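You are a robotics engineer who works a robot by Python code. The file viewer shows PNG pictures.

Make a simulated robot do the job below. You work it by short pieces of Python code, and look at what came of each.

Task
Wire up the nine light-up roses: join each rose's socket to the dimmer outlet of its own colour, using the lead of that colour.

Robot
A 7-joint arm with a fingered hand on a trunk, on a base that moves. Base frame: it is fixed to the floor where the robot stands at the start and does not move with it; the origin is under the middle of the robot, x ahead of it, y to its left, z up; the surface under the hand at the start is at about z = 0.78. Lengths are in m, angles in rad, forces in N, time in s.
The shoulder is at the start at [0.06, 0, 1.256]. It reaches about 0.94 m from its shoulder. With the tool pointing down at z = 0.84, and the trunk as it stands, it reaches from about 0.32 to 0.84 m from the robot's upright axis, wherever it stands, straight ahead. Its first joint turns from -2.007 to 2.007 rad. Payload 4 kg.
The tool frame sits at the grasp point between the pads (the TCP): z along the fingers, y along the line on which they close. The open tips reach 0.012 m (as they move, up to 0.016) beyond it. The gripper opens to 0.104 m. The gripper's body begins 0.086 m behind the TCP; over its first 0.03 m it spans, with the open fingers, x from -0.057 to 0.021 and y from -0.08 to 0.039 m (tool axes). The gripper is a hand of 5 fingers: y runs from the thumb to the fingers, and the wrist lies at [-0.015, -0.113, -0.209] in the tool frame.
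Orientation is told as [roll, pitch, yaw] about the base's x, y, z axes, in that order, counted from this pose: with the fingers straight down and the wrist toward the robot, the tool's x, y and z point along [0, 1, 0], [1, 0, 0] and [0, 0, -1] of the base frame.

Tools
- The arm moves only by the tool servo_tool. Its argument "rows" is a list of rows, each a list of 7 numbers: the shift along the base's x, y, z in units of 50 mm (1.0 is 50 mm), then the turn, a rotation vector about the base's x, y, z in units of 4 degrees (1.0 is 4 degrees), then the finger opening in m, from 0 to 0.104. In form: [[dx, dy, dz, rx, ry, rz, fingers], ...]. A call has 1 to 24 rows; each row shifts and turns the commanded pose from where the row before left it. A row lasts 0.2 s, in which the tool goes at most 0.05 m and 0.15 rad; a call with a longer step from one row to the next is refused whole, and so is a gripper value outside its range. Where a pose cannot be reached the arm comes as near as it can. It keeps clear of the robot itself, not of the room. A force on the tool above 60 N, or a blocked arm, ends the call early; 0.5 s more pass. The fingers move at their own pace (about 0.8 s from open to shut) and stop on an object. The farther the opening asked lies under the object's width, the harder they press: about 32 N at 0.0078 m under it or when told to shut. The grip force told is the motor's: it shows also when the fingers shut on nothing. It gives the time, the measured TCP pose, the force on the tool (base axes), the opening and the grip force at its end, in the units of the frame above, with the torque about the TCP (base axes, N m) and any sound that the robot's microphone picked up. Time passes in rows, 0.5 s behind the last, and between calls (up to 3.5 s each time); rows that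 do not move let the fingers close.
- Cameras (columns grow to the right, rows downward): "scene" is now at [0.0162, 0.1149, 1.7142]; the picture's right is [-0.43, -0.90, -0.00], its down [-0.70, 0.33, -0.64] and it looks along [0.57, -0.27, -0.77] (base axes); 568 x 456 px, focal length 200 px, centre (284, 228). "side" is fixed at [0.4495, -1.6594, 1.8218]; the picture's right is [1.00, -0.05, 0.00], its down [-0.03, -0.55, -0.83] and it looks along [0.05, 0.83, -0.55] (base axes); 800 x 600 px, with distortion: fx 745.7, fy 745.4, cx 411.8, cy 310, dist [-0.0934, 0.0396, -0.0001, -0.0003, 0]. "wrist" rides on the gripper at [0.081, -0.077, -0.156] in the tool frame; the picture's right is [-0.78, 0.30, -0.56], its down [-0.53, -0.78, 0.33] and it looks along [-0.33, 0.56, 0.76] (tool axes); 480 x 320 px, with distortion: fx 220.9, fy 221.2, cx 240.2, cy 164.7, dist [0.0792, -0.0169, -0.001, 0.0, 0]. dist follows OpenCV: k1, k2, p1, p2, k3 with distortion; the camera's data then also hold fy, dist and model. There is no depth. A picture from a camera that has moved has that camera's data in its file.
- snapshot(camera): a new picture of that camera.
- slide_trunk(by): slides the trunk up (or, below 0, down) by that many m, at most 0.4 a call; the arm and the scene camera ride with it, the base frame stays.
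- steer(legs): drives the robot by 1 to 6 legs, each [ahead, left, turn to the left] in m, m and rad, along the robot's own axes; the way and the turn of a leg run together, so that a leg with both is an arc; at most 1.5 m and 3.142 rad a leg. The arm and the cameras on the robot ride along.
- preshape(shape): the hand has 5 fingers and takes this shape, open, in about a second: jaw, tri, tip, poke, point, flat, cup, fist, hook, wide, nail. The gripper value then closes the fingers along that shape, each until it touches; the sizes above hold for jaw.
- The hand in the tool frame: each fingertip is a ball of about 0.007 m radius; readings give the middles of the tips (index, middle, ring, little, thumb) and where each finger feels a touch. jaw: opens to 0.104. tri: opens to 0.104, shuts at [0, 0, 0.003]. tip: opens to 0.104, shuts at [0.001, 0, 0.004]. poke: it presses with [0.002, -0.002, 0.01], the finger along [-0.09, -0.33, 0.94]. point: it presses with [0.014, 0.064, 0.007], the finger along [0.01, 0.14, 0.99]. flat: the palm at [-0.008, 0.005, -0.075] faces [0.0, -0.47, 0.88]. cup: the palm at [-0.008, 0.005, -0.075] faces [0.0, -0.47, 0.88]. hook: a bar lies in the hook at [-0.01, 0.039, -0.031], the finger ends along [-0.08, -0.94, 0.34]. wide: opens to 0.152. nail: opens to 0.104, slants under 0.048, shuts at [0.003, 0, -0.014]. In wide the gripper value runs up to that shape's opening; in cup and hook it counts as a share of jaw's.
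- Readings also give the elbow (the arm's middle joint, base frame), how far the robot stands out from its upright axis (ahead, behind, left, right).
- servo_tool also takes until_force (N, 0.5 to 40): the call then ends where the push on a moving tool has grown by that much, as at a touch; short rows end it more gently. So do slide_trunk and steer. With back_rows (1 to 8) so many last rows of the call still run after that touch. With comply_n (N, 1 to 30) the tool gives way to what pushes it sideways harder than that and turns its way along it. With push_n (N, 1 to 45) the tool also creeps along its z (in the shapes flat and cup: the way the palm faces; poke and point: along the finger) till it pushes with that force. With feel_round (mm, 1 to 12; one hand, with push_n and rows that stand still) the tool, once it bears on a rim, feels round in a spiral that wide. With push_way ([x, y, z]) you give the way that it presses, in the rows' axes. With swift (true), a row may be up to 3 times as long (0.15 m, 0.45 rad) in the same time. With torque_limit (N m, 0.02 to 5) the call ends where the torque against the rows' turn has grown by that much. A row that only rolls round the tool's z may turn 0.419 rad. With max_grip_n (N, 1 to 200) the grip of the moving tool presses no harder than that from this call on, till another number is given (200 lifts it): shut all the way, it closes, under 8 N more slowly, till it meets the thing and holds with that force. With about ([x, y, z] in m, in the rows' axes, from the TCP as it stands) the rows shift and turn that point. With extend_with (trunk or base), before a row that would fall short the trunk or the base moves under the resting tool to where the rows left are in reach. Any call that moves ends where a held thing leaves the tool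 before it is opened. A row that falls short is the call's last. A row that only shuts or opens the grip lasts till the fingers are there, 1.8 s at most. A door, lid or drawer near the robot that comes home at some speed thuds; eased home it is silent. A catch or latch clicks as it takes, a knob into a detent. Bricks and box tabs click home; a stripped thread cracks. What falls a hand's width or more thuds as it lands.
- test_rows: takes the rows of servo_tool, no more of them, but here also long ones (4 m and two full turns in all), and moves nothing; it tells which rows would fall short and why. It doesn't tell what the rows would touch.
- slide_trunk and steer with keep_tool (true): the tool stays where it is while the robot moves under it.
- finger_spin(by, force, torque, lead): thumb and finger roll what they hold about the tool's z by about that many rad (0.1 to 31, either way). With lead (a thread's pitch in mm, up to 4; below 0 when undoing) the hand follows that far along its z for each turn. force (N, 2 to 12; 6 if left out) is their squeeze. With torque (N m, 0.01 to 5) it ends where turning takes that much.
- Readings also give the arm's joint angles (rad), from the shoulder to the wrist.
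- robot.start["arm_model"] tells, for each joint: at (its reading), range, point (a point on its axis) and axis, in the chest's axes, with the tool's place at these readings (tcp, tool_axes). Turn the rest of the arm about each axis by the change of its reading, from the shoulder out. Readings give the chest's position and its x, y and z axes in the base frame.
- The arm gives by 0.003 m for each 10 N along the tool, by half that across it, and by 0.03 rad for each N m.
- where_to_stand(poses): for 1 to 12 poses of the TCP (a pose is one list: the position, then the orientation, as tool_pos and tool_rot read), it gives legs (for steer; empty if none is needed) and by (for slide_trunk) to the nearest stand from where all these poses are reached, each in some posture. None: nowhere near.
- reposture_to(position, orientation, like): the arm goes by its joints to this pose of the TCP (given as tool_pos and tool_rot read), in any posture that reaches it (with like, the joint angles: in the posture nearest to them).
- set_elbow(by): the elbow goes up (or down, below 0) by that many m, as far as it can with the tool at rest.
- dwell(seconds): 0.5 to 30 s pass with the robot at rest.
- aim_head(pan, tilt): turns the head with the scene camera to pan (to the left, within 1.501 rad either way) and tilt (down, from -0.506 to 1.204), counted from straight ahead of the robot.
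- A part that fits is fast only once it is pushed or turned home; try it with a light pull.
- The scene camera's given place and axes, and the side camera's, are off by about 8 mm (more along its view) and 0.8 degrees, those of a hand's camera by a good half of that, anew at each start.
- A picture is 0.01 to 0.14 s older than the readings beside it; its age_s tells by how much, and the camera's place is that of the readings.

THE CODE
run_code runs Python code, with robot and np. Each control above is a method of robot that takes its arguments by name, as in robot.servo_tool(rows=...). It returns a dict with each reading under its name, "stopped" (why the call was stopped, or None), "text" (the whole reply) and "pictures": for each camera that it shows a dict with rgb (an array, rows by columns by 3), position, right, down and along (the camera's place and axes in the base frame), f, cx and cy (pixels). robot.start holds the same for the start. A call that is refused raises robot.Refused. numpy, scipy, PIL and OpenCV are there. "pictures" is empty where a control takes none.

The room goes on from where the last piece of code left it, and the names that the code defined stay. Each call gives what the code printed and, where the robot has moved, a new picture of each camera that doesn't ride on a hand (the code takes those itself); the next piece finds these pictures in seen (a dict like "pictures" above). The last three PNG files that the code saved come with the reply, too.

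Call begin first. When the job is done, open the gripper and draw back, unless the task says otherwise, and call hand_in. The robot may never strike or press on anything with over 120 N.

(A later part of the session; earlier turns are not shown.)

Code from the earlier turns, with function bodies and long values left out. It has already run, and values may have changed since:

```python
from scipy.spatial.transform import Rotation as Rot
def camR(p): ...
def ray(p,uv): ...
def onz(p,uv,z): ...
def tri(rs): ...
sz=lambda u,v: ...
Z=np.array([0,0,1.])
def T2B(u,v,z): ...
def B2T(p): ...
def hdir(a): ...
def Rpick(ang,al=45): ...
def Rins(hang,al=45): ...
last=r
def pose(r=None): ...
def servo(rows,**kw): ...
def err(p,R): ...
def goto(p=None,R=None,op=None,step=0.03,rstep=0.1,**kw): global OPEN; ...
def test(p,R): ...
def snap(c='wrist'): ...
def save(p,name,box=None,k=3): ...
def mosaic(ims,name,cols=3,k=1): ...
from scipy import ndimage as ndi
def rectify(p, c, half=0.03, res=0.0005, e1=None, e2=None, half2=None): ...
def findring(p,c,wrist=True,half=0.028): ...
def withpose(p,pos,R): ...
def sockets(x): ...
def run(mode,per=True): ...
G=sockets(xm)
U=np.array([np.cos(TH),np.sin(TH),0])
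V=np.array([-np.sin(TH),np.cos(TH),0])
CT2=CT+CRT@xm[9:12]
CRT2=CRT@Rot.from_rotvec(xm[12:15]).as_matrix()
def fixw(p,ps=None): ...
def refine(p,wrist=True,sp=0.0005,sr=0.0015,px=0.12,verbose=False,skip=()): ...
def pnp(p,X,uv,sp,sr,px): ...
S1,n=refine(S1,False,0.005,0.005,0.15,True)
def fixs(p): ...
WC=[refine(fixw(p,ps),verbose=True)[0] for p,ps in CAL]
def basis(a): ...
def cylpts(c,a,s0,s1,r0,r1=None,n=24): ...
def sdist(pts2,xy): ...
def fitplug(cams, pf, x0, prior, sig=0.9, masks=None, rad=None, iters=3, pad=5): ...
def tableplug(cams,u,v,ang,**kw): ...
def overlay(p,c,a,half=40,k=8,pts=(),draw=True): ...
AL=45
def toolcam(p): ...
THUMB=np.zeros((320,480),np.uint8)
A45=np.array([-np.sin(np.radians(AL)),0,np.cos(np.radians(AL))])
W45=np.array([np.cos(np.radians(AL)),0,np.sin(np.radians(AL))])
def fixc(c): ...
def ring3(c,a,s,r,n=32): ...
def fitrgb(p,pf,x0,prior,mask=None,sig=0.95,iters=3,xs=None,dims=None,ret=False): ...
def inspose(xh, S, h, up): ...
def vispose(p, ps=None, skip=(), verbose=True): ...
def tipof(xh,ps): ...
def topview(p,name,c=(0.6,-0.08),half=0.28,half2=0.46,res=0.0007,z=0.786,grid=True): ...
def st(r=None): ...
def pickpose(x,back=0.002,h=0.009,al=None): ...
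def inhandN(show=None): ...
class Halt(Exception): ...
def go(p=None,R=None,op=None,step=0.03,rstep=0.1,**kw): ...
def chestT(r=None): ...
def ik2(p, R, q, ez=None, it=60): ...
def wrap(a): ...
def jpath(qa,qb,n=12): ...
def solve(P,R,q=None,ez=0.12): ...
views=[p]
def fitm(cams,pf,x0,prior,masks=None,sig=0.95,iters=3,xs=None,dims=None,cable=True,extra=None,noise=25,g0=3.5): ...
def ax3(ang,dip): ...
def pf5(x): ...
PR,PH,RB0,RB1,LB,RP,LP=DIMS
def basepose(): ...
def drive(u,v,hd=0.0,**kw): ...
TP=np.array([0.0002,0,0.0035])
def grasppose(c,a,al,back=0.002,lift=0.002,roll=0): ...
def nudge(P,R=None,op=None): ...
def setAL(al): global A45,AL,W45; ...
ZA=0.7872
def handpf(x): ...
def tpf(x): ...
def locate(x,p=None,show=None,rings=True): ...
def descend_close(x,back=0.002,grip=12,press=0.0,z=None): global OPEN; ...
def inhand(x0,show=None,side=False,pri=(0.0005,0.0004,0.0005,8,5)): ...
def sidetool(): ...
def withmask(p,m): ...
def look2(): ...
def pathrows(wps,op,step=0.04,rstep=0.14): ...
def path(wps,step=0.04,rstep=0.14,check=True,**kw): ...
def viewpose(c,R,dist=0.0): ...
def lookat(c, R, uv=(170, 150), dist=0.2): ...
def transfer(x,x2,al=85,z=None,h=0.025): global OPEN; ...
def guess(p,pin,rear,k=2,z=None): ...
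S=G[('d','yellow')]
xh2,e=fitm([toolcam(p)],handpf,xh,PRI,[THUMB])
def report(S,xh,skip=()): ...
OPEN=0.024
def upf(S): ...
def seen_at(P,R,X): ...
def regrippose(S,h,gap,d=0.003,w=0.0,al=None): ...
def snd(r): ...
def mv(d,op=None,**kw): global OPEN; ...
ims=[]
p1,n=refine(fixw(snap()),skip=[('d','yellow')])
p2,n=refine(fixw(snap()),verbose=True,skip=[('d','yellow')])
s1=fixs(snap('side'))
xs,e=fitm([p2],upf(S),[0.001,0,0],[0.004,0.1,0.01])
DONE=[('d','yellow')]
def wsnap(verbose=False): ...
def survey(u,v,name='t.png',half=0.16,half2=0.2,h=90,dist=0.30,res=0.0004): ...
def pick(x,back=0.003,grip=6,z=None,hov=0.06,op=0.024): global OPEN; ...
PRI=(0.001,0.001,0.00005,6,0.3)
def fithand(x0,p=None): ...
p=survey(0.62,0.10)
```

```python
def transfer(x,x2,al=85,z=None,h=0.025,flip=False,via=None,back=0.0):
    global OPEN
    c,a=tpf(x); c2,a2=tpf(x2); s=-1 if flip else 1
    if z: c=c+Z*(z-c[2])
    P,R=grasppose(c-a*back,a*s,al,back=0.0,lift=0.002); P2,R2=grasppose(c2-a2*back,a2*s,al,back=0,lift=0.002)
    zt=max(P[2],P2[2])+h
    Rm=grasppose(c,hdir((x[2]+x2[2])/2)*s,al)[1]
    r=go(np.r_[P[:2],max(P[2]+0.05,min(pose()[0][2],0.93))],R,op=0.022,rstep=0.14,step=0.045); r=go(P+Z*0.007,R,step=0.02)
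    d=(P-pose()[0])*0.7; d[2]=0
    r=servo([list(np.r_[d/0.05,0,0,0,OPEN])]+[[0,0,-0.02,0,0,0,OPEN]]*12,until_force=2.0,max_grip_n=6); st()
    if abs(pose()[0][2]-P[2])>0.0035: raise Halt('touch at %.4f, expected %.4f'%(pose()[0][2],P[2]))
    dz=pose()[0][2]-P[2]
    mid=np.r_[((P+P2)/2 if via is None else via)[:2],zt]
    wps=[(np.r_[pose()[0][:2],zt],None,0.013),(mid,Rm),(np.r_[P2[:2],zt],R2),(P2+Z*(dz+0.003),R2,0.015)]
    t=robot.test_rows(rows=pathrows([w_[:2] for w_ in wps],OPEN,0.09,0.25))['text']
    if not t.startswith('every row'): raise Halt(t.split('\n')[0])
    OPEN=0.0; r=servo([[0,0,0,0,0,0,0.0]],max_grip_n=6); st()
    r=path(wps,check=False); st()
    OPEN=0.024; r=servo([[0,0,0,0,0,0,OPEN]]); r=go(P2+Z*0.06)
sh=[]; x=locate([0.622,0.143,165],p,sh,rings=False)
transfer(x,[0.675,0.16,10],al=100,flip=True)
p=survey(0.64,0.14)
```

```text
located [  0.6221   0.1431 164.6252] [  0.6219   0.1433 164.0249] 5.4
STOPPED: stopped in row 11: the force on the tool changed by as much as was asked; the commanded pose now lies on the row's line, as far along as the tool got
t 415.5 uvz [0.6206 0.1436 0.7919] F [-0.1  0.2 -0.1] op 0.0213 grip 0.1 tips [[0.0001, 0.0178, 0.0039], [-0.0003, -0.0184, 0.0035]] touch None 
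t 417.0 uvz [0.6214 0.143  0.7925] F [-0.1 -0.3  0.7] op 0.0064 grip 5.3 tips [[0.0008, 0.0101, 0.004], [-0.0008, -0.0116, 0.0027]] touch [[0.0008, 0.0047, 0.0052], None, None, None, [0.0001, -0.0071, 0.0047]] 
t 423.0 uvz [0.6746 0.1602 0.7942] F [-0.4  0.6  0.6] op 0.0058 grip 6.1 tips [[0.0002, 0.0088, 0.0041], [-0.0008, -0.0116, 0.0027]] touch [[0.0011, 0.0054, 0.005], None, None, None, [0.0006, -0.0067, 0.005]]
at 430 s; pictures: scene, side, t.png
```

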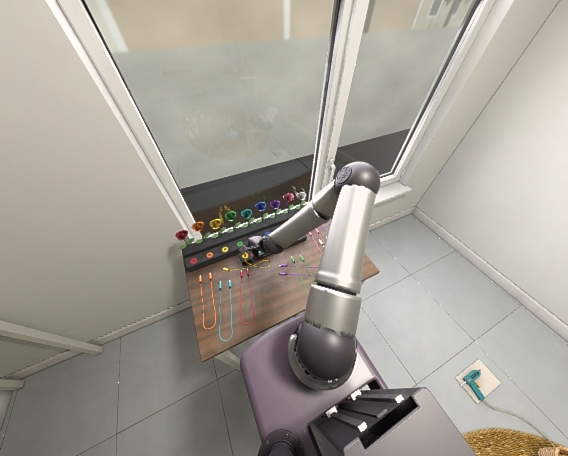

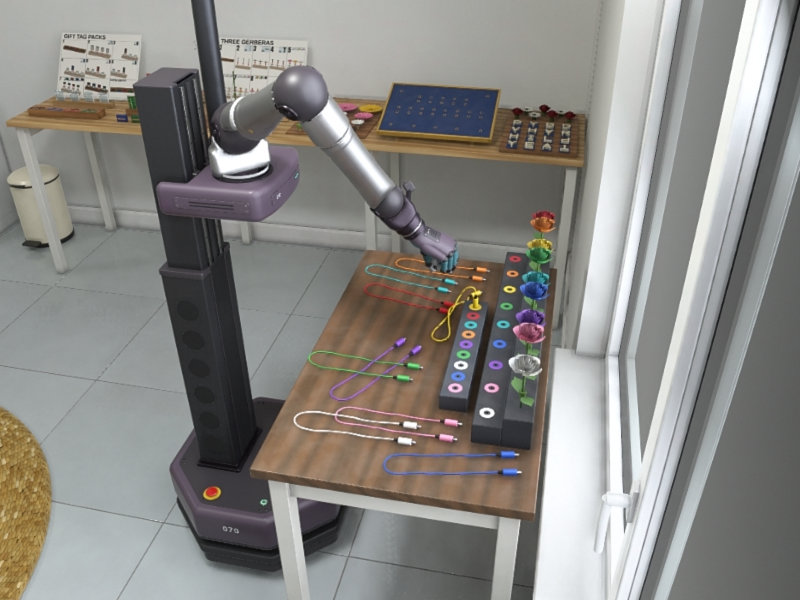

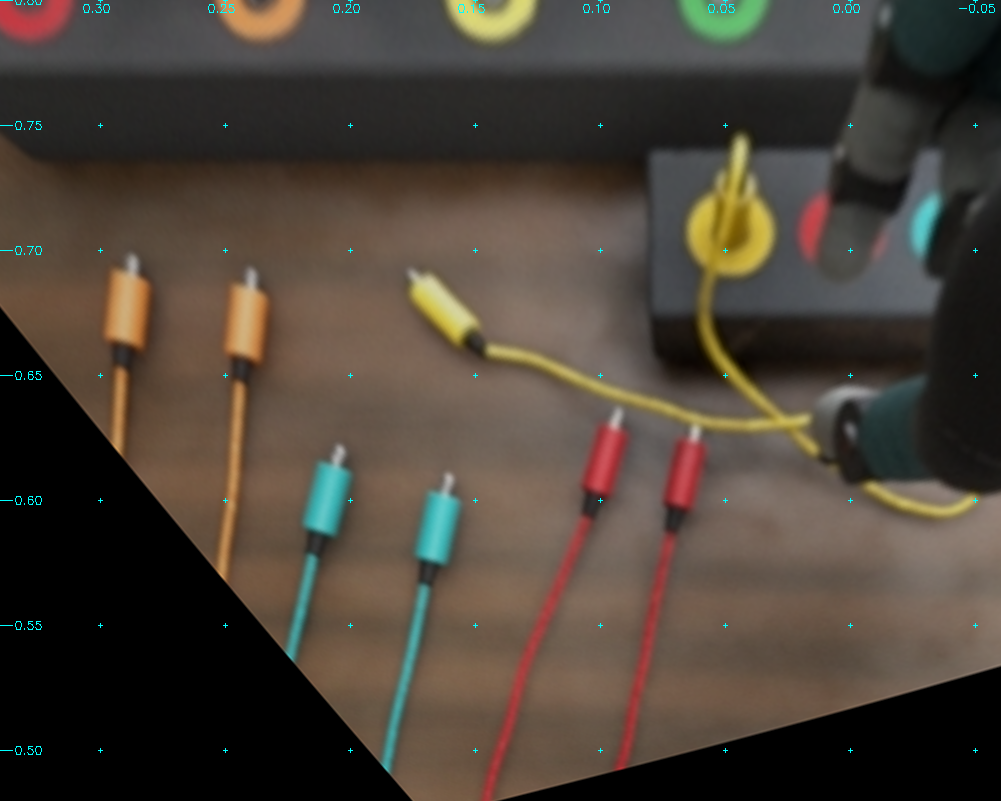

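```python
def handspheres(o):
    yt=o/2+0.007
    return {'thumbtip':(0,-yt,0.003,.007),'thumbIP':(0,-yt-0.008,-0.018,.009),'thumbMCP':(0,-max(0.036,yt+0.014),-0.042,.011),'thumb3':(0,-0.032,-0.07,.016),'thumb4':(0,-0.03,-0.10,.02),
     'indextip':(0,yt,0.004,.007),'indexDIP':(0,yt+0.011,-0.010,.008),'indexPIP':(0,yt+0.023,-0.028,.009),'indexMCP':(0.008,0.030,-0.07,.012),
     'mid':(-0.012,0.033,-0.03,.009),'ring':(-0.03,0.028,-0.035,.009),'little':(-0.048,0.018,-0.045,.009),'midtip':(-0.009,-0.004,-0.04,.009),'littletip':(-0.04,-0.004,-0.05,.009),
     'palm1':(-0.04,-0.005,-0.09,.018),'palm2':(0,0,-0.095,.022),'palm3':(-0.015,-0.035,-0.12,.032),'palm4':(-0.015,-0.065,-0.15,.035),'wrist':(-0.015,-0.113,-0.209,.042),
     'camera':tuple(CT2-0.012*CRT2[:,2])+(.02,),'stalk':(0.045,-0.085,-0.172,.01)}
def boxd(p,lo,hi):
    q=np.maximum(np.array(lo)-p,p-np.array(hi)); return np.linalg.norm(np.maximum(q,0))+min(q.max(),0)
def obstacles(skip=()):
    O={'table':((0.33,-0.56,0.7),(0.88,0.335,0.78)),'dimmer':((0.659,-0.301,0.7),(0.718,0.079,0.821)),'rosefront':((0.734,-0.389,0.7),(0.795,0.333,0.831)),'roseback':((0.794,-0.389,0.7),(0.855,0.333,0.853)),
       'leaves':((0.805,-0.39,0.8),(0.85,0.335,0.91)),'roses':((0.788,-0.385,0.945),(0.865,0.33,1.015)),'window':((0.90,-1,0),(2,1,2))}
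    for n in DONE:
        if n not in skip:
            s=B2T(G[n]); O[n[0]+'-'+n[1]]=(s-[.006,.006,0],s+[.006,.006,.037])
    return O
def clear(P,R,o=0.024,skip=(),n=3,ign=('thumbtip','indextip')):
    out=[]
    for k,s in handspheres(o).items():
        c=B2T(P+R@np.array(s[:3]))
        for ko,(lo,hi) in obstacles(skip).items():
            if ko=='table' and k in ign: continue
            out.append((round(1000*(boxd(c,lo,hi)-s[3])),k,ko))
    return sorted(out)[:n]
sh=[]; x=locate([0.676,0.162,42],p,sh,rings=False)
P,R=grasppose(*tpf(x),AL,back=0.003,lift=0.001); print(clear(P,R,n=6),solve(P,R))
S=G[('r','yellow')]
for h in (20,40,60,80):
    P,R=inspose([0.002,0.001,0.003,38,0],S,h,-0.009); print(h,clear(P,R,0.026,n=4),solve(P,R))
```

```text
located [ 0.6741  0.1623 47.1966] [ 0.6746  0.1613 41.4319] 7.9
[(6, 'thumb3', 'dimmer'), (8, 'indexDIP', 'table'), (12, 'thumbIP', 'table'), (17, 'indexPIP', 'table'), (18, 'thumbMCP', 'dimmer'), (20, 'thumb4', 'dimmer')] (array([ 0.0394,  1.6085, -0.0593,  1.1409, -1.6752, -1.1622, -0.7394]), np.float64(1.0865867392226433e-05))
20 [(8, 'indextip', 'rosefront'), (9, 'thumbtip', 'rosefront'), (18, 'indexDIP', 'rosefront'), (18, 'indextip', 'roseback')] (array([-0.4414,  1.3822, -0.0647,  1.3398,  1.3588, -0.6603,  0.3988]), np.float64(1.512950911440021e-05))
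40 [(8, 'indextip', 'rosefront'), (9, 'thumbtip', 'rosefront'), (11, 'indexDIP', 'roseback'), (12, 'indextip', 'roseback')] (array([-0.3279,  1.3506, -0.0683,  1.4571,  0.6597, -0.5739,  0.7243]), np.float64(1.1631674499106429e-05))
60 [(2, 'indexDIP', 'roseback'), (6, 'indexPIP', 'leaves'), (7, 'indextip', 'roseback'), (8, 'indextip', 'rosefront')] (array([-0.179 ,  1.3499, -0.0574,  1.4585, -0.0539, -0.5587,  1.0104]), np.float64(5.073314708251044e-06))
80 [(-6, 'indexPIP', 'leaves'), (-3, 'indexDIP', 'roseback'), (4, 'indextip', 'roseback'), (4, 'mid', 'roseback')] (array([-0.0438,  1.3806, -0.0426,  1.3441, -0.7768, -0.571 ,  1.3301]), np.float64(1.1050556731316986e-05))
at 430 s; pictures: none, as the robot has not moved
```

```python
for nm,a,b in [('front top corner',(118,183),(850,70)),('foot of step',(193,130),(907,46)),('step top front',(174,86),(905,13))]:
    X,e=tri([ray(views[0],np.array(a)/2.5),ray(views[1],(np.array(b)-[720,0])/1.5)]); print(nm,B2T(X),e)
print('step top front, side',B2T(tri([ray(S1,sz(1098,876)),(T2B(0,0,0),U)])[0]) if False else '')
for z in (0.85,0.86,0.87):
    print(z,B2T(onz(S1,sz(1098,876),z)),B2T(onz(S1,sz(1215,886),z)),B2T(onz(views[0],(174/2.5,86/2.5),z)),B2T(onz(views[0],(238/2.5,44/2.5),z)))
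im=[rectify(c_,T2B(0.82,0.1,0.90),0.13,0.0005,e1=Z,e2=V,half2=0.17)[0] for c_ in (views[0],WC[6])]
mosaic(im,'m.png',2)
print(B2T(onz(S1,sz(1125,740),0.90)),B2T(onz(S1,sz(1215,805),0.90)))
```

```text
front top corner [0.7453 0.3365 0.8227] [np.float64(0.0005500823549180369), np.float64(0.0005500823549181517)]
foot of step [0.8001 0.3316 0.8264] [np.float64(0.00044927976634109103), np.float64(0.0004492797663407414)]
step top front [0.803  0.333  0.8511] [np.float64(5.204366180197353e-05), np.float64(5.204366180187914e-05)]
step top front, side 
0.85 [ 0.8019 -0.3815  0.85  ] [ 0.8584 -0.3779  0.85  ] [0.8042 0.3344 0.85  ] [0.8619 0.335  0.85  ]
0.86 [ 0.8024 -0.3928  0.86  ] [ 0.8583 -0.3893  0.86  ] [0.7926 0.3209 0.86  ] [0.8478 0.3215 0.86  ]
0.87 [ 0.8029 -0.4042  0.87  ] [ 0.8583 -0.4007  0.87  ] [0.7811 0.3075 0.87  ] [0.8337 0.308  0.87  ]
[ 0.8073 -0.3365  0.9   ] [ 0.854  -0.3773  0.9   ]
at 430 s; pictures: m.png
```

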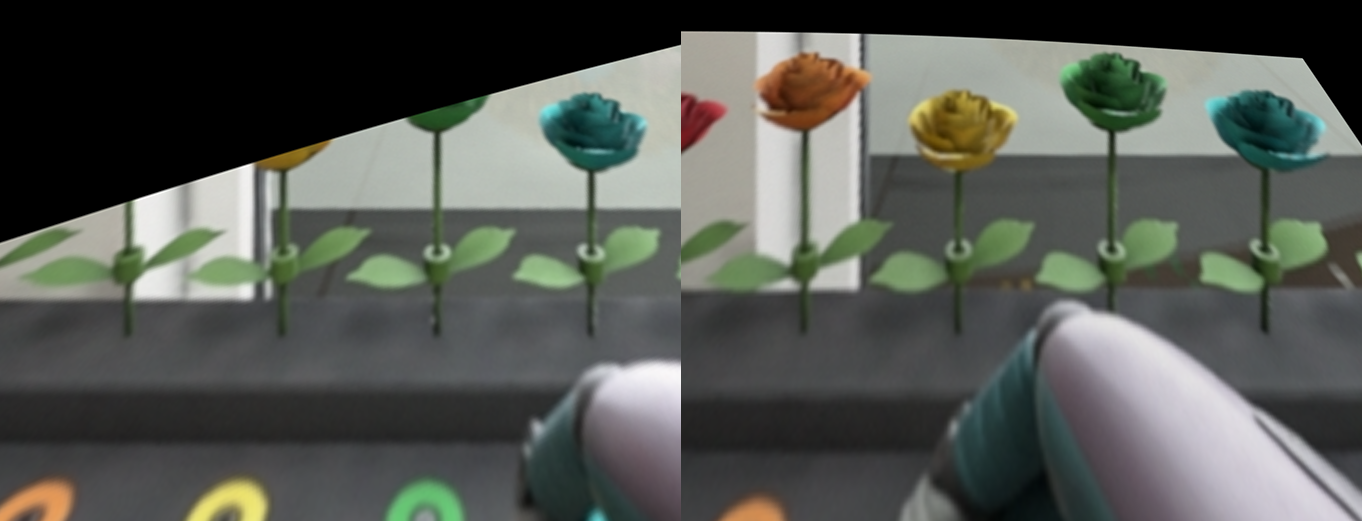

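```python
def obstacles(skip=()):
    O={'table':((0.33,-0.56,0.7),(0.88,0.335,0.78)),'dimmer':((0.659,-0.301,0.7),(0.718,0.079,0.821)),'rosefront':((0.734,-0.389,0.7),(0.801,0.333,0.831)),'roseback':((0.800,-0.389,0.7),(0.86,0.333,0.855)),
       'leaves':((0.808,-0.39,0.882),(0.855,0.335,0.912)),'roses':((0.793,-0.385,0.948),(0.868,0.33,1.015)),'window':((0.90,-1,0),(2,1,2))}
    for n in DONE:
        if n not in skip:
            s=B2T(G[n]); O[n[0]+'-'+n[1]]=(s-[.006,.006,0],s+[.006,.006,.037])
    return O
def pathclear(wps,o=0.012):
    p0,Ra=pose(); worst=[]
    for w_ in wps:
        p,R=w_[:2]; R=Ra if R is None else R; rv=Rot.from_matrix(R@Ra.T).as_rotvec()
        for t in np.linspace(0.1,1,10): worst+=clear(p0+(p-p0)*t,Rot.from_rotvec(rv*t).as_matrix()@Ra,o,n=1)
        p0,Ra=p,R
    return min(worst)
def tipmm(xh,ps,S): return (B2T(tipof(xh,ps)-S)*1000).round(1)
def carrywps(S,h,x0,lift=0.05,via=None):
    P,R=inspose(x0,S-U*0.028,h,0.022); p0,Ra=pose(); zs=0.905
    mid=B2T(P).copy(); mid[0]=min(mid[0],0.70); mid[2]=zs
    wps=[(p0+Z*0.015,None,0.008),(p0+Z*max(lift,0.86-p0[2]),None,0.025)]
    if via is not None: wps+=via
    return wps+[(T2B(*mid),R,0.03),(P,R,0.025)]
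def carry(S,h,x0,**kw):
    wps=carrywps(S,h,x0,**kw); cl=pathclear(wps[1:]); print('clearance',cl)
    if cl[0]<0: raise Halt('no room')
    path(wps); st()
    xh,p=fithand(x0); ims=[overlay(p,*handpf(xh),22,9),overlay(p,*handpf(xh),22,9,draw=False)]
    return xh,ims
def hover(S,h,xh,ims=None,up=0.003):
    p,vp,n=wsnap(); dt=tipof(xh,vp)-tipof(xh,pose())
    P,R=inspose(xh,S-dt*0.7,h,up); path([(P+Z*0.012,R,0.02),(P,R,0.012)],check=False)
    for i in range(3):
        p,vp,n=wsnap(); e=S+Z*up-tipof(xh,vp); print('   hover',n,'rings; tip',tipmm(xh,vp,S),'readings',tipmm(xh,pose(),S))
        if np.linalg.norm(e[:2])<0.0007 or i==2: break
        mv(e*0.65)
    st()
    if ims is not None: ims.append(overlay(toolcam(p),*handpf(xh),33,6,pts=[vp[1].T@(S-vp[0])]))
    return vp
N=('r','yellow'); S=G[N]; H=40
x0=pick(x); xh,ims=carry(S,H,x0); vp=hover(S,H,xh,ims); mosaic(ims,'m.png',3)
```

```text
STOPPED: stopped in row 11: the force on the tool changed by as much as was asked; the commanded pose now lies on the row's line, as far along as the tool got
t 439.2 uvz [0.6716 0.1577 0.7898] F [ 1.4  0.4 -0.2] op 0.0243 grip 0.1 tips [[0.0007, 0.0191, 0.0041], [-0.0005, -0.0199, 0.003]] touch [None, None, None, None, [0.0029, -0.0235, 0.012]] 
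t 440.5 uvz [0.6717 0.1577 0.7903] F [-0.2  0.1  0.9] op 0.0079 grip 3.3 tips [[0.0008, 0.0115, 0.0052], [-0.0004, -0.0122, 0.0028]] touch [[0.0017, 0.0091, 0.0083], None, None, None, [0.0007, -0.0056, 0.0045]] 
at the pick w,y,d 0.0009443966073825023 0.0007762036543043825 0.001865373933801882
clearance (9, 'thumb3', 'dimmer')
t 448.5 uvz [0.7324 0.1294 0.8809] F [0.  0.2 0.3] op 0.0076 grip 2.7 tips [[0.0005, 0.011, 0.0042], [0.0001, -0.0117, 0.0029]] touch [[0.0019, 0.006, 0.0045], None, None, None, [0.0025, -0.0068, 0.0047]] 
in hand [ 0.002  -0.0003  0.0019 33.6496  0.0766] 12.0
   hover 5 rings; tip [0.4 0.5 4. ] readings [0.6 1.  4.1]
t 450.6 uvz [0.7618 0.1303 0.8617] F [0.2 0.8 0.8] op 0.0076 grip 2.7 tips [[0.0005, 0.011, 0.0042], [0.0001, -0.0117, 0.0029]] touch [[0.0019, 0.0065, 0.0045], None, None, None, [0.0026, -0.0066, 0.0039]]
at 451 s; pictures: scene, side, m.png
```

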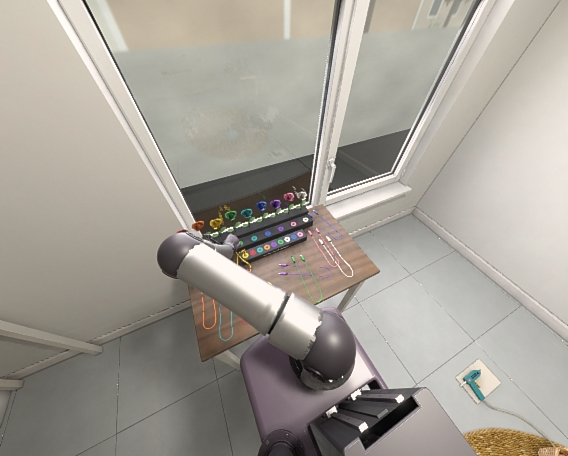

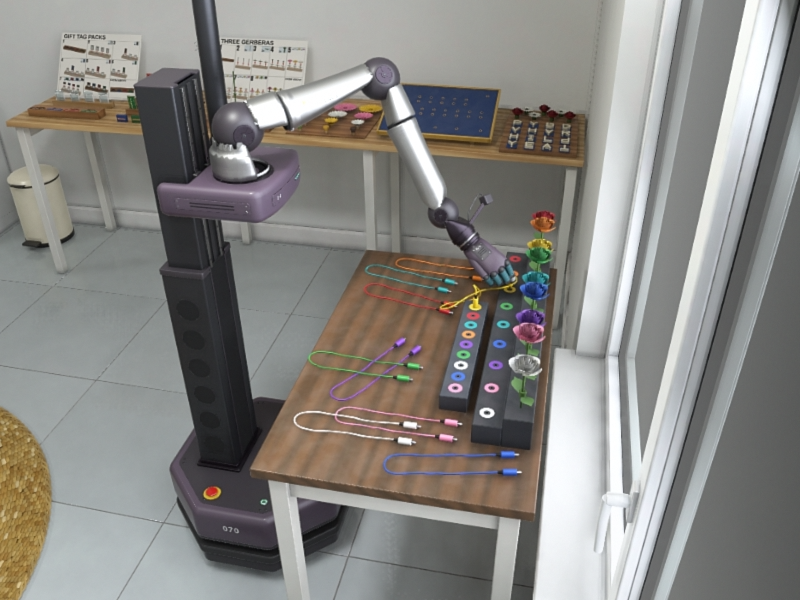

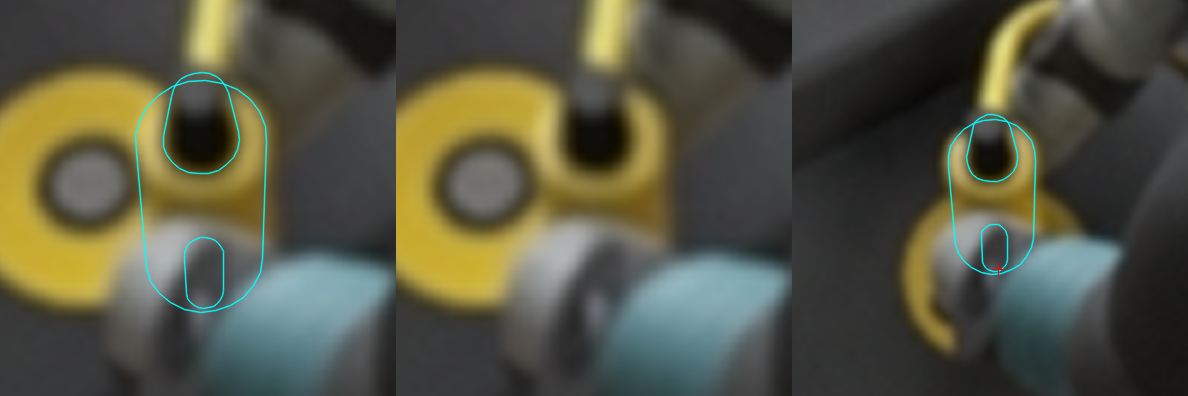

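```python
def Fz(r=None):
    r=r or last; return r.get('mean force',r['wrist_force'])[2]
def enter(S,xh,ims=None,fmax=4.0,dmax=6.0):
    r=servo([[0,0,-0.02,0,0,0,0.0]]*9,until_force=2.0)
    for i in range(5):
        p,vp,n=wsnap(); t=tipmm(xh,vp,S); print('   enter tip',t,'F',np.round(B2T(np.array(last['wrist_force'])),1),'grip',last['finger_force'],snd(last))
        if not last.get('touch'): raise Halt('lost')
        if Fz()>fmax or t[2]<-dmax or i==4: break
        if t[2]>-1.2 and Fz()>2.0: break
        r=servo([[0,0,-0.024,0,0,0,0.0]]+[[0,0,0,0,0,0,0.0]]*2)
    if ims is not None: ims.append(overlay(toolcam(p),*handpf(xh),33,6,pts=[vp[1].T@(S-vp[0])]))
    return t
ims=[]; t=enter(S,xh,ims); st(); mosaic(ims,'m.png',1)
```

```text
STOPPED: stopped in row 6: the force on the tool changed by as much as was asked; the commanded pose now lies on the row's line, as far along as the tool got
   enter tip [ 0.   0.6 -0.5] F [0.7 0.1 0.4] grip 3.1 []
   enter tip [ 0.6  0.7 -0.6] F [-0.2  0.6  0.7] grip 3.2 []
   enter tip [ 0.4  0.3 -1.7] F [0. 0. 3.] grip 5.0 []
   enter tip [ 0.1  0.5 -2.3] F [ 1.  -1.9  4.5] grip 6.2 []
   enter tip [ 0.9  0.6 -2.7] F [ 0.5 -0.4  3.6] grip 5.6 []
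t 455.8 uvz [0.7626 0.1302 0.8546] F [-0.3 -0.5  3.8] op 0.008 grip 5.6 tips [[0.0012, 0.0101, 0.004], [0.0001, -0.0117, 0.0029]] touch [[0.0015, 0.0057, 0.0037], None, None, None, [0.0021, -0.0056, 0.0031]]
at 456 s; pictures: scene, side, m.png
```

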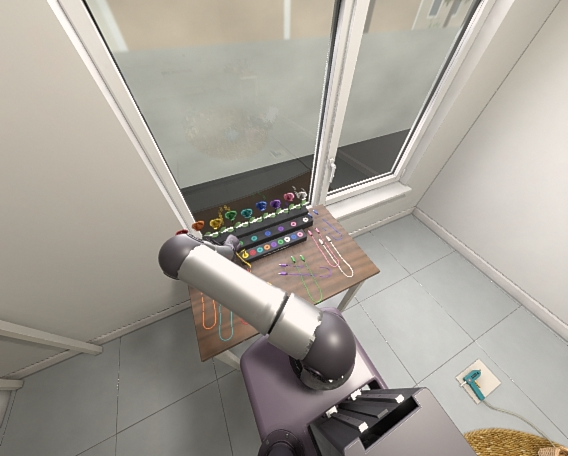

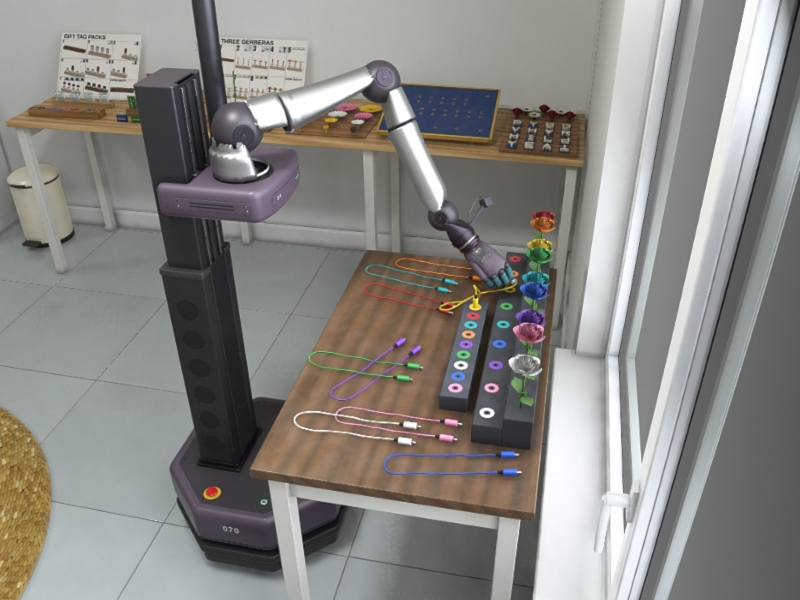

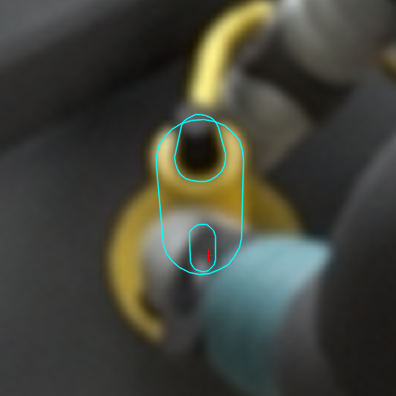

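```python
ims=[]
for i in range(5):
    r=servo([[0,0,-0.024,0,0,0,0.0]]+[[0,0,0,0,0,0,0.0]]*2,max_grip_n=8)
    p,vp,n=wsnap(); t=tipmm(xh,vp,S); print('   enter tip',t,'F',np.round(B2T(np.array(last['mean force'])),1),'grip',last['finger_force'],snd(last))
    ims.append(overlay(toolcam(p),*handpf(xh),24,6,pts=[vp[1].T@(S-vp[0])]))
    if Fz()>6.5 or not last.get('touch'): break
st(); mosaic(ims,'m.png',5)
```

```text
enter tip [ 0.9  1.  -3.4] F [ 0.2 -0.5  4.6] grip 8.4 []
   enter tip [ 1.3  0.9 -4. ] F [-0.1 -0.4  5.8] grip 8.4 []
   enter tip [ 1.2  0.5 -4.6] F [-0.3  0.2  7.3] grip 8.0 []
t 458.2 uvz [0.7617 0.1292 0.8539] F [-0.3  0.2  7.3] op 0.006 grip 8.0 tips [[0.0012, 0.0101, 0.004], [0.0009, -0.01, 0.0024]] touch [[0.0008, 0.006, 0.0049], None, None, None, [0.0012, -0.0056, 0.0038]]
at 458 s; pictures: scene, side, m.png
```

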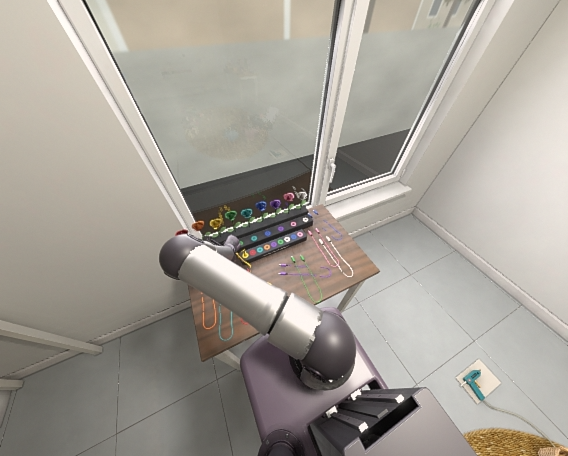

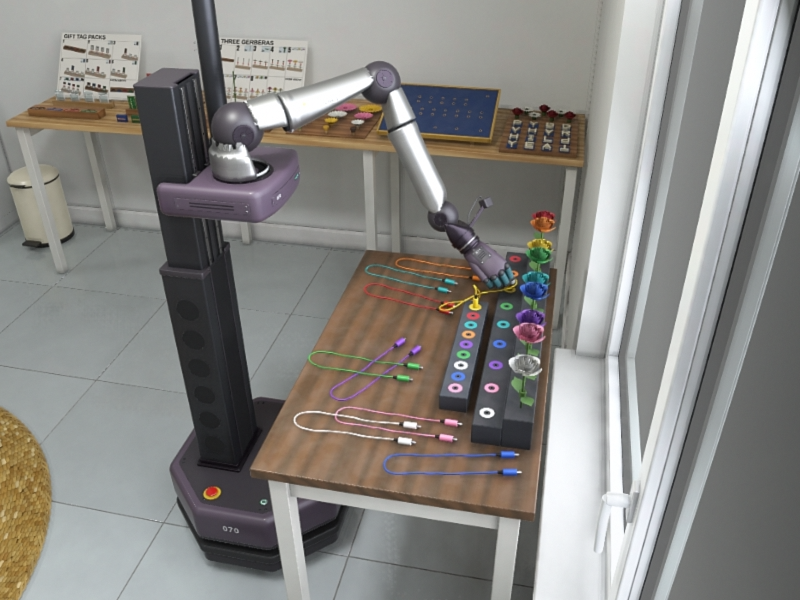

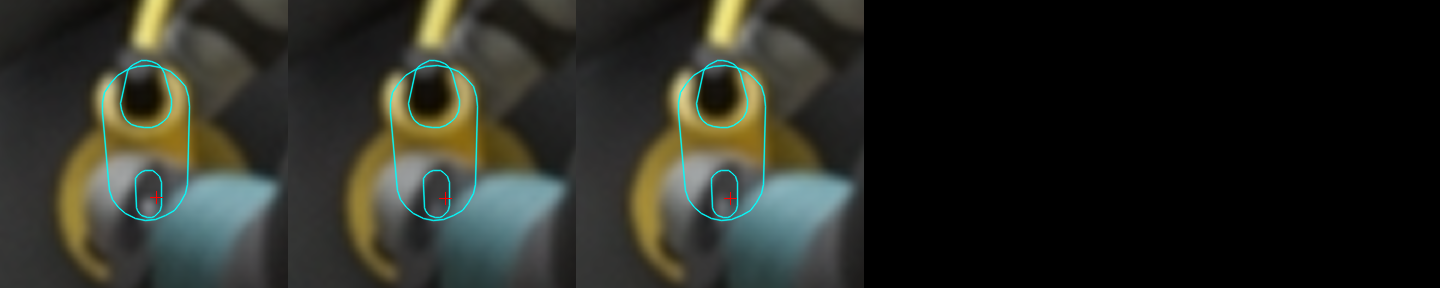

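```python
ims=[]
for i in range(4):
    r=servo([[0,0,0.04,0,0,0,0.0]]+[[0,0,0,0,0,0,0.0]]*2,max_grip_n=6); p,vp,n=wsnap(); print('   up tip',tipmm(xh,vp,S),'F',np.round(B2T(np.array(last['mean force'])),1))
r=go(pose()[0]-V*0.035+Z*0.0,step=0.02)
r=servo([[0,0,-0.015,0,0,0,0.0]]*12,until_force=1.2); p,vp,n=wsnap(); t=tipmm(xh,vp,S); print('flat touch',t,tipmm(xh,pose(),S)); st()
x0=xh.copy(); x0[2]+=(t[2]+0.3)/1000; x0[3]=35; x0[1]=0.001
xh2,p=fithand(x0,p); ims+=[overlay(p,*handpf(xh2),22,10),overlay(p,*handpf(xh2),22,10,draw=False)]
r=mv(Z*0.004)
mosaic(ims,'m.png',3)
```

```text
up tip [ 0.9  0.6 -4. ] F [-0.1 -0.5  5.4]
   up tip [ 0.7  1.  -3.7] F [ 0.5 -0.6  1.9]
   up tip [ 0.1  0.5 -3.1] F [ 0.6 -0.6 -0.1]
   up tip [-0.1  1.1 -1.6] F [ 0.4 -0.4 -2.5]
STOPPED: stopped in row 2: the held thing left the tool; the commanded pose is now the measured one
pose error [0.0086 0.0024]
Traceback (most recent call last):
  File "code60", line 5, in <module>
    r=go(pose()[0]-V*0.035+Z*0.0,step=0.02)
  File "code23", line 8, in go
    if r['stopped'] and 'until_force' not in kw: raise Halt(r['stopped'])
                                                 ^^^^^^^^^^^^^^^^^^^^^^^^
Halt: stopped in row 2: the held thing left the tool; the commanded pose is now the measured one
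at 463 s; pictures: scene, side
```

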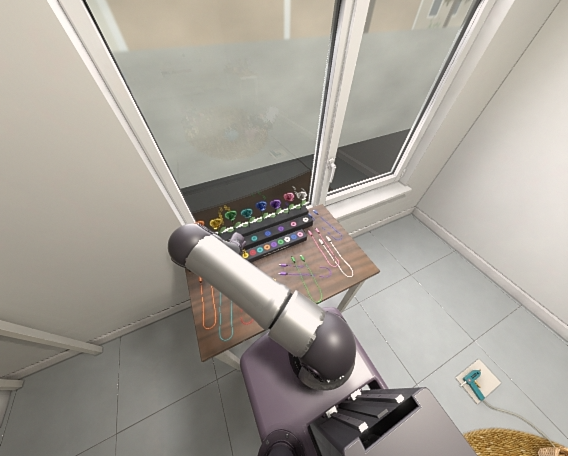

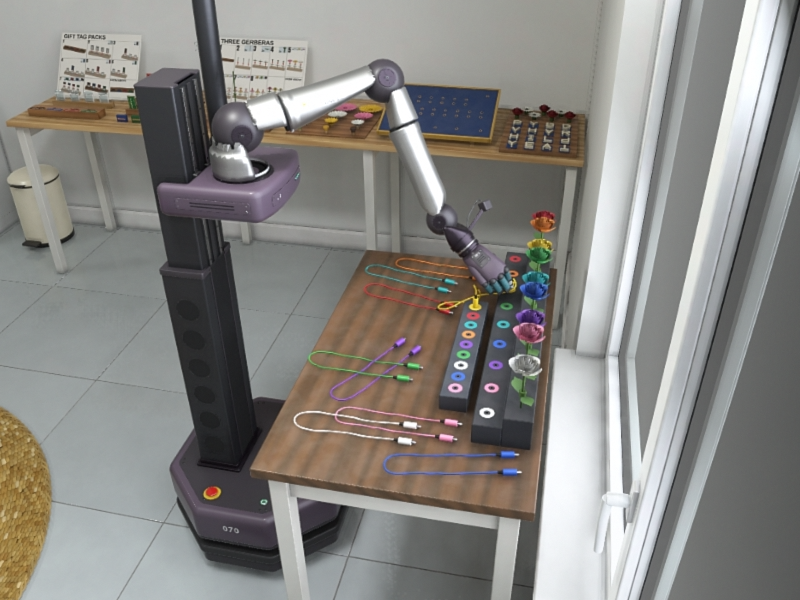

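```python
st(); p,vp,n=wsnap(); s1=fixs(snap('side'))
mosaic([overlay(p,S+Z*0.02,-Z,60,5,draw=False),overlay(s1,S+Z*0.02,-Z,40,7,draw=False)],'m.png',2)
```

```text
t 463.4 uvz [0.7627 0.1048 0.8578] F [0.1 0.8 0.2] op 0.0 grip 0.0 tips [[0.0022, 0.0031, 0.0047], [0.0, -0.0081, 0.004]] touch None
at 466 s; pictures: m.png
```

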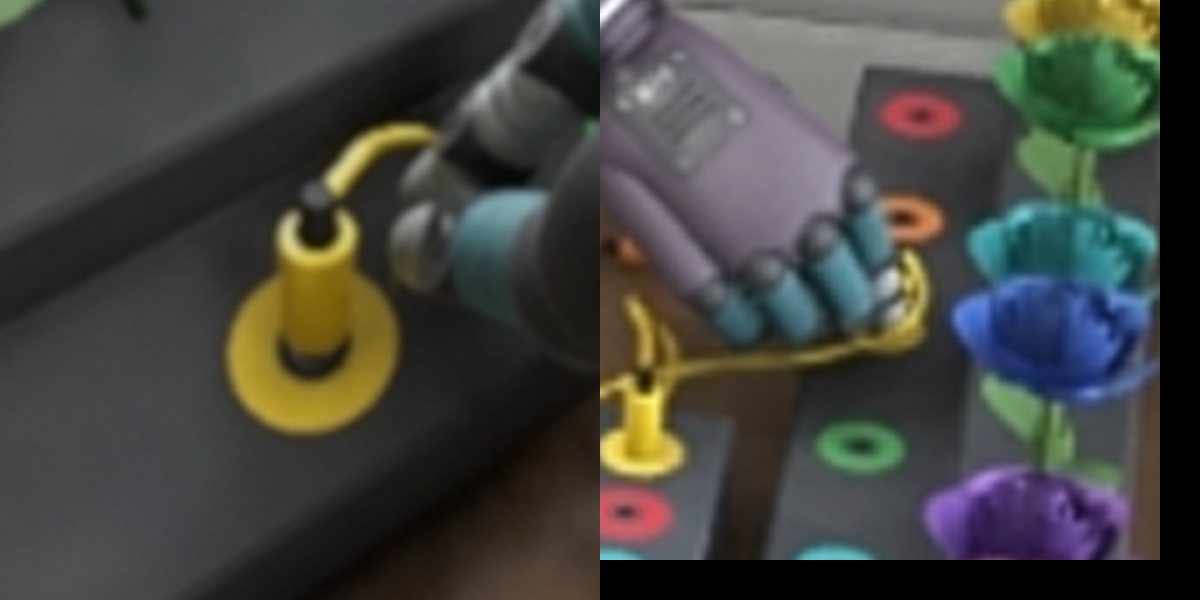

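```python
def standfit(S,p,gap=0.005,h=0,masks=None):
    hw=hdir(h); hy=hdir(h-90)
    def f(x):
        a=-Z-hw*x[1]-hy*x[2]; a/=np.linalg.norm(a); return S-a*(PH+x[0]),a
    xs,e=fitm([p],f,[gap,0,0],[0.002,0.04,0.003],masks,noise=25); print('standing: gap %.1f mm, lean %.1f deg'%(xs[0]*1000,np.degrees(xs[1])),e); return xs,f
def around(S,h,gap=0.005,ims=None,d=0.003):
    P,R=regrippose(S,h,gap,d)
    go(P-hdir(h)*0.02,R,op=0.026,step=0.012)
    p,vp,n=wsnap(); xs,f=standfit(S,p,gap,h)
    if ims is not None: ims.append(overlay(p,*f(xs),28,7))
    c,a=f(xs); g=c-a*d; off=(vp[0]+vp[1]@TP)-(pose()[0]+pose()[1]@TP)
    r=go(g-R@TP-off,R,step=0.01,until_force=3)
    for i in range(2):
        p,vp,n=wsnap(); e=g-(vp[0]+vp[1]@TP); print('   pinch off by w,y,z',np.round([1000*e@hdir(h),1000*e@hdir(h-90),1000*e[2]],1))
        if abs(e@hdir(h))<0.0007 or i==1: break
        mv(e*0.65)
    if ims is not None: ims.append(overlay(p,*f(xs),28,7,pts=[vp[0]+vp[1]@TP]))
    return xs
def push(S,h,xs,d=0.003,ims=None):
    zmin=S[2]+PH+d+(-(pose()[1]@TP)[2])-0.0055
    mv([0,0,0],op=0.0,max_grip_n=20); st(); heard=[]; fs=[]
    for i in range(14):
        dl=-hdir(h)*xs[1]*0.02*(i==1)
        r=servo([list(np.r_[(dl-Z*(0.002 if Fz()<7 else 0.0013))/0.05,0,0,0,0.0])]+[[0,0,0,0,0,0,0.0]]); heard+=snd(r); fs.append((round(1000*(pose()[0][2]-zmin-0.0055),1),round(Fz(),1))+(('snap',) if snd(r) else ()))
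        if r['stopped'] or Fz()>19 or pose()[0][2]<zmin or (heard and Fz()>13): break
    print('push (mm over seated, N):',fs,heard); st()
    if ims is not None: ims.append(overlay(toolcam(snap()),*handpf([0.001,0.001,0.003,35,0]),28,7,draw=False))
    return heard
def release(S,h,ims=None,back=0.03,up=0.02):
    if Fz()>3: mv(Z*min(0.005,Fz()*0.0004))
    mv([0,0,0],op=0.026)
    go(pose()[0]-hdir(h)*back+Z*up,step=0.015)
    p,vp,n=wsnap(); xs,f=standfit(S,p,0.001,h)
    if ims is not None: ims.append(overlay(p,*f([0,0,0]),28,7))
ims=[]; xs=around(S,H,0.0065,ims); mosaic(ims,'m.png',3)
```

```text
standing: gap -4.4 mm, lean -10.8 deg 6.8
   pinch off by w,y,z [ 0.1  1.  -0. ]
at 471 s; pictures: scene, side, m.png
```

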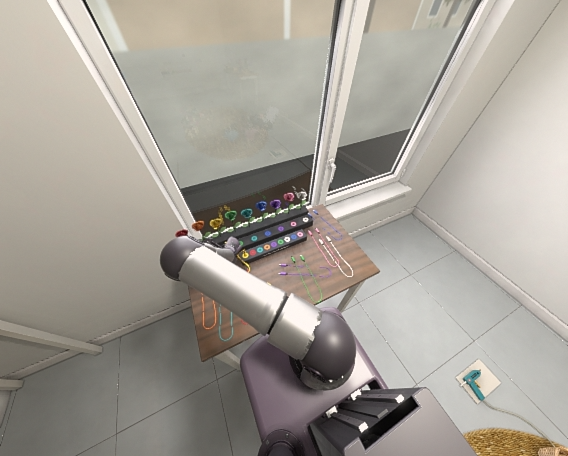

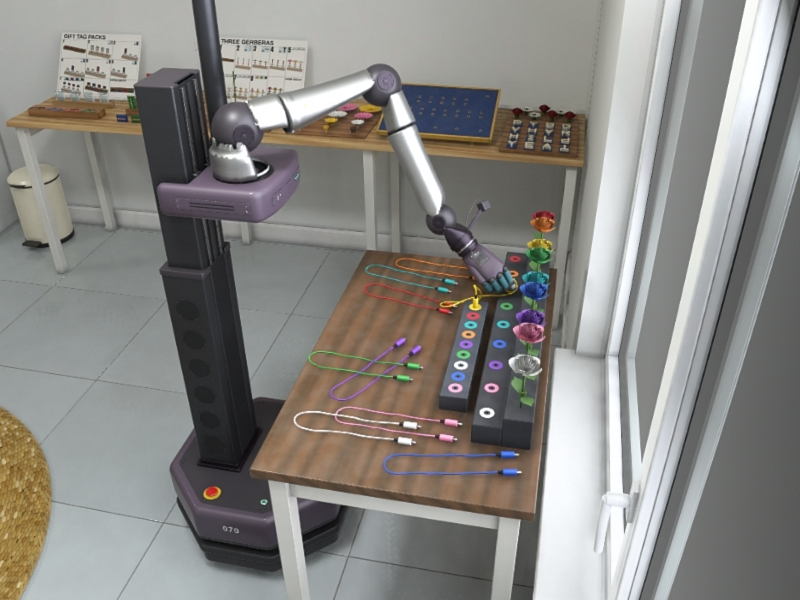

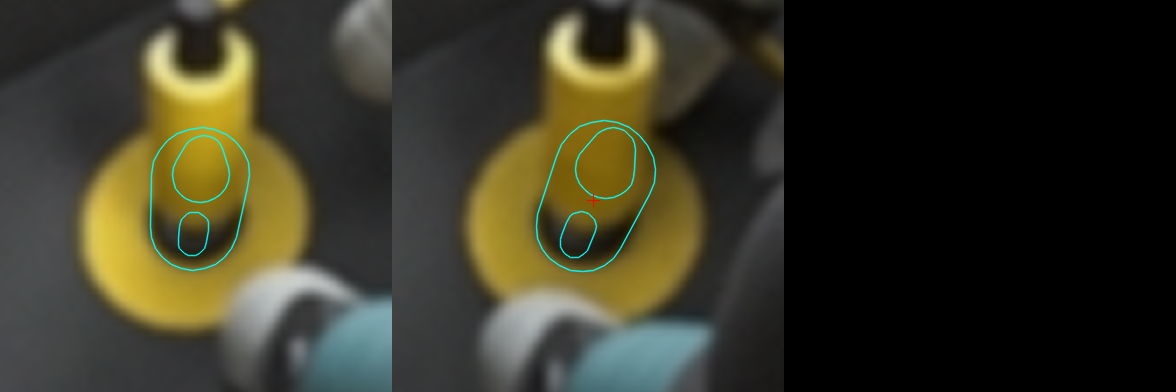

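```python
def rearface(p,guess,rad=7):
    # centre of the black boot inside the plug's rear face: darkest blob near the guess
    g=ndi.gaussian_filter(p['rgb'].astype(float).max(2),1.0); x_,y_=np.round(guess).astype(int)
    sub=g[y_-rad:y_+rad+1,x_-rad:x_+rad+1]; ring=ndi.gaussian_filter(g,4.0)[y_-rad:y_+rad+1,x_-rad:x_+rad+1]
    s=ring-sub; j,i=np.unravel_index(np.argmax(s),s.shape); m=np.clip(s-0.5*s[j,i],0,None); lab,_=ndi.label(m>0); m=m*(lab==lab[j,i])
    jj,ii=ndi.center_of_mass(m); return np.array([x_-rad+ii,y_-rad+jj])
r=mv(Z*0.010); p,vp,n=wsnap()
def f3(x):
    a=-Z-hdir(H)*x[1]-hdir(H-90)*x[2]; a/=np.linalg.norm(a); return S-a*(PH+x[0]),a
for g0_ in (0.005,0.008):
    xs,e=fitm([p],f3,[g0_,0.0,0.17],[0.0001,0.1,0.1],cable=False); print(xs,e)
mosaic([overlay(p,*f3(xs),28,9,pts=[vp[0]+vp[1]@TP]),overlay(p,*f3(xs),28,9,draw=False)],'m.png',2); st()
```

```text
[ 0.0051 -0.0009  0.2334] 13.6
[ 0.008  -0.0178  0.1665] 13.3
t 471.8 uvz [0.76   0.132  0.8533] F [-0.3 -0.6 -0.4] op 0.0261 grip 0.0 tips [[-0.0001, 0.0201, 0.0042], [-0.0006, -0.0206, 0.0031]] touch None
at 472 s; pictures: scene, side, m.png
```

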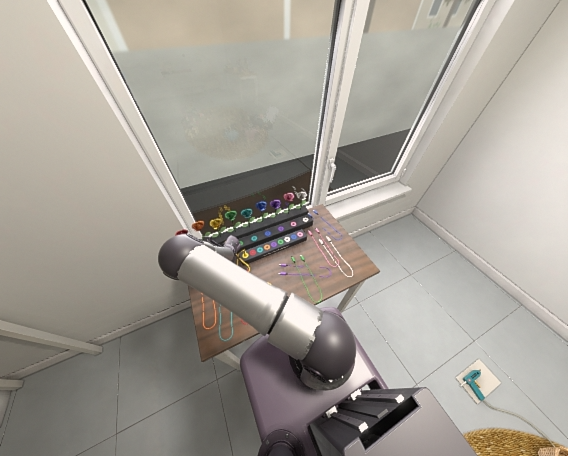

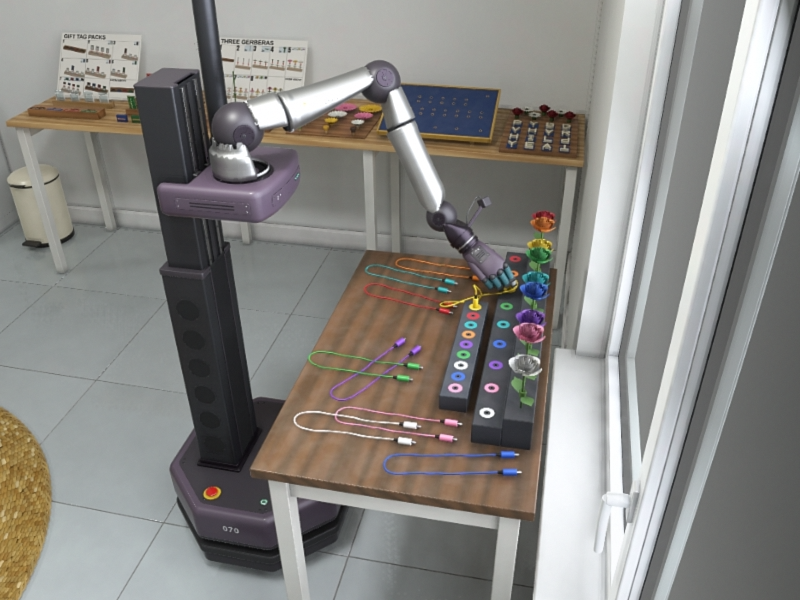

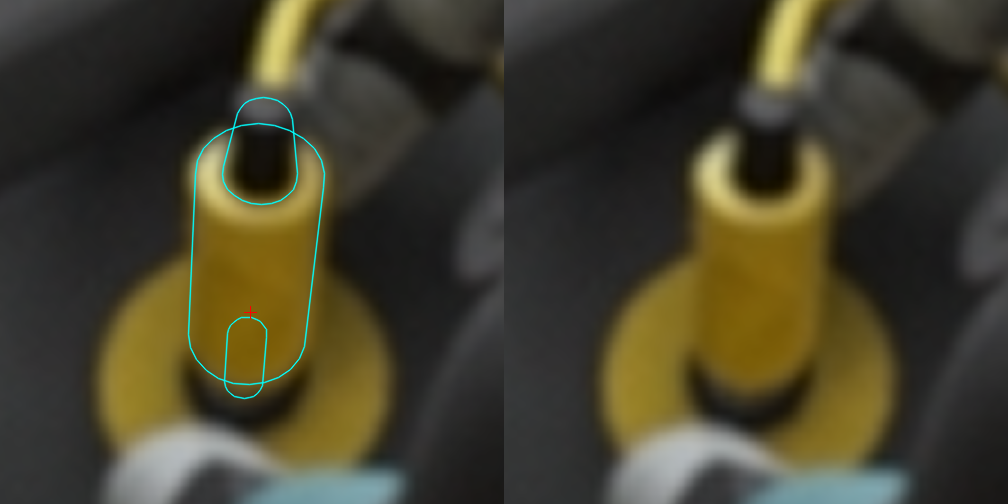

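```python
def align(g,h,tol=0.0007,n_=3,zgain=0.65):
    for i in range(n_):
        p,vp,n=wsnap(); e=g-(vp[0]+vp[1]@TP); print('   pinch off by w,y,z',np.round([1000*e@hdir(h),1000*e@hdir(h-90),1000*e[2]],1))
        if (abs(e@hdir(h))<tol and abs(e@hdir(h-90))<tol*1.5 and (abs(e[2])<0.0012 or zgain==0)) or i==n_-1: break
        mv(e*[0.7,0.7,zgain])
    return p,vp
ims=[]
g=S+Z*(0.007+PH+0.003)+hdir(H-90)*0.0025+hdir(H)*0.0
align(g,H); mv([0,0,0],op=0.0,max_grip_n=6); st()
mv(-hdir(H-90)*0.0025); st(); p,vp=align(S+Z*0.023,H,zgain=0,n_=2)
ims.append(overlay(p,S+Z*0.020,-Z,28,7,pts=[vp[0]+vp[1]@TP]))
if last.get('touch') and last['touch'][0] and last['touch'][4]:
    mv(-Z*0.003); st()
    heard=push(S,H,[0,0],ims=ims)
mosaic(ims,'m.png',3)
```

```text
pinch off by w,y,z [1.9 4.6 2.4]
   pinch off by w,y,z [0.7 1.2 0.7]
   pinch off by w,y,z [-0.8  0.5  0.2]
t 475.0 uvz [0.7631 0.129  0.8565] F [-0.1 -0.1  0.4] op 0.0029 grip 6.0 tips [[0.0004, 0.0091, 0.0053], [0.0007, -0.013, 0.0036]] touch [[0.0009, 0.0049, 0.004], None, None, None, [0.0001, -0.0083, 0.0036]] 
t 475.9 uvz [0.7617 0.1308 0.8565] F [-0.  -1.  -0.2] op 0.0029 grip 6.0 tips [[0.0004, 0.0091, 0.0053], [0.0007, -0.013, 0.0036]] touch [[0.0014, 0.0055, 0.0059], None, None, None, [0.0006, -0.0078, 0.0037]] 
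   pinch off by w,y,z [ 0.  -0.2 -0.1]
t 476.5 uvz [0.7624 0.1312 0.8556] F [ 1.2 -1.2  4.2] op 0.0029 grip 5.9 tips [[0.0004, 0.0091, 0.0053], [0.0007, -0.013, 0.0036]] touch [[0.0014, 0.0049, 0.0045], None, None, None, [0.001, -0.0075, 0.0036]] 
t 477.1 uvz [0.7624 0.1311 0.8551] F [ 0.9 -1.   4. ] op 0.0018 grip 20.0 tips [[0.0007, 0.0082, 0.0053], [-0.0007, -0.0132, 0.0036]] touch [[0.0013, 0.0044, 0.0049], None, None, None, [-0.0003, -0.0079, 0.0039]] 
push (mm over seated, N): [(np.float64(5.1), 5.7), (np.float64(4.0), 9.5), (np.float64(4.0), 9.9), (np.float64(3.7), 11.1), (np.float64(-0.2), 8.0, 'snap'), (np.float64(-0.5), 9.9), (np.float64(-0.7), 11.1), (np.float64(-0.8), 14.6)] ['heard: snap']
t 481.7 uvz [0.7632 0.1305 0.8488] F [ 0.  -2.2 14.6] op 0.0012 grip 19.8 tips [[0.0007, 0.0082, 0.0053], [-0.001, -0.0121, 0.0034]] touch [[0.001, 0.0039, 0.004], None, None, None, [0.0019, -0.0085, 0.0035]]
at 482 s; pictures: scene, side, m.png
```

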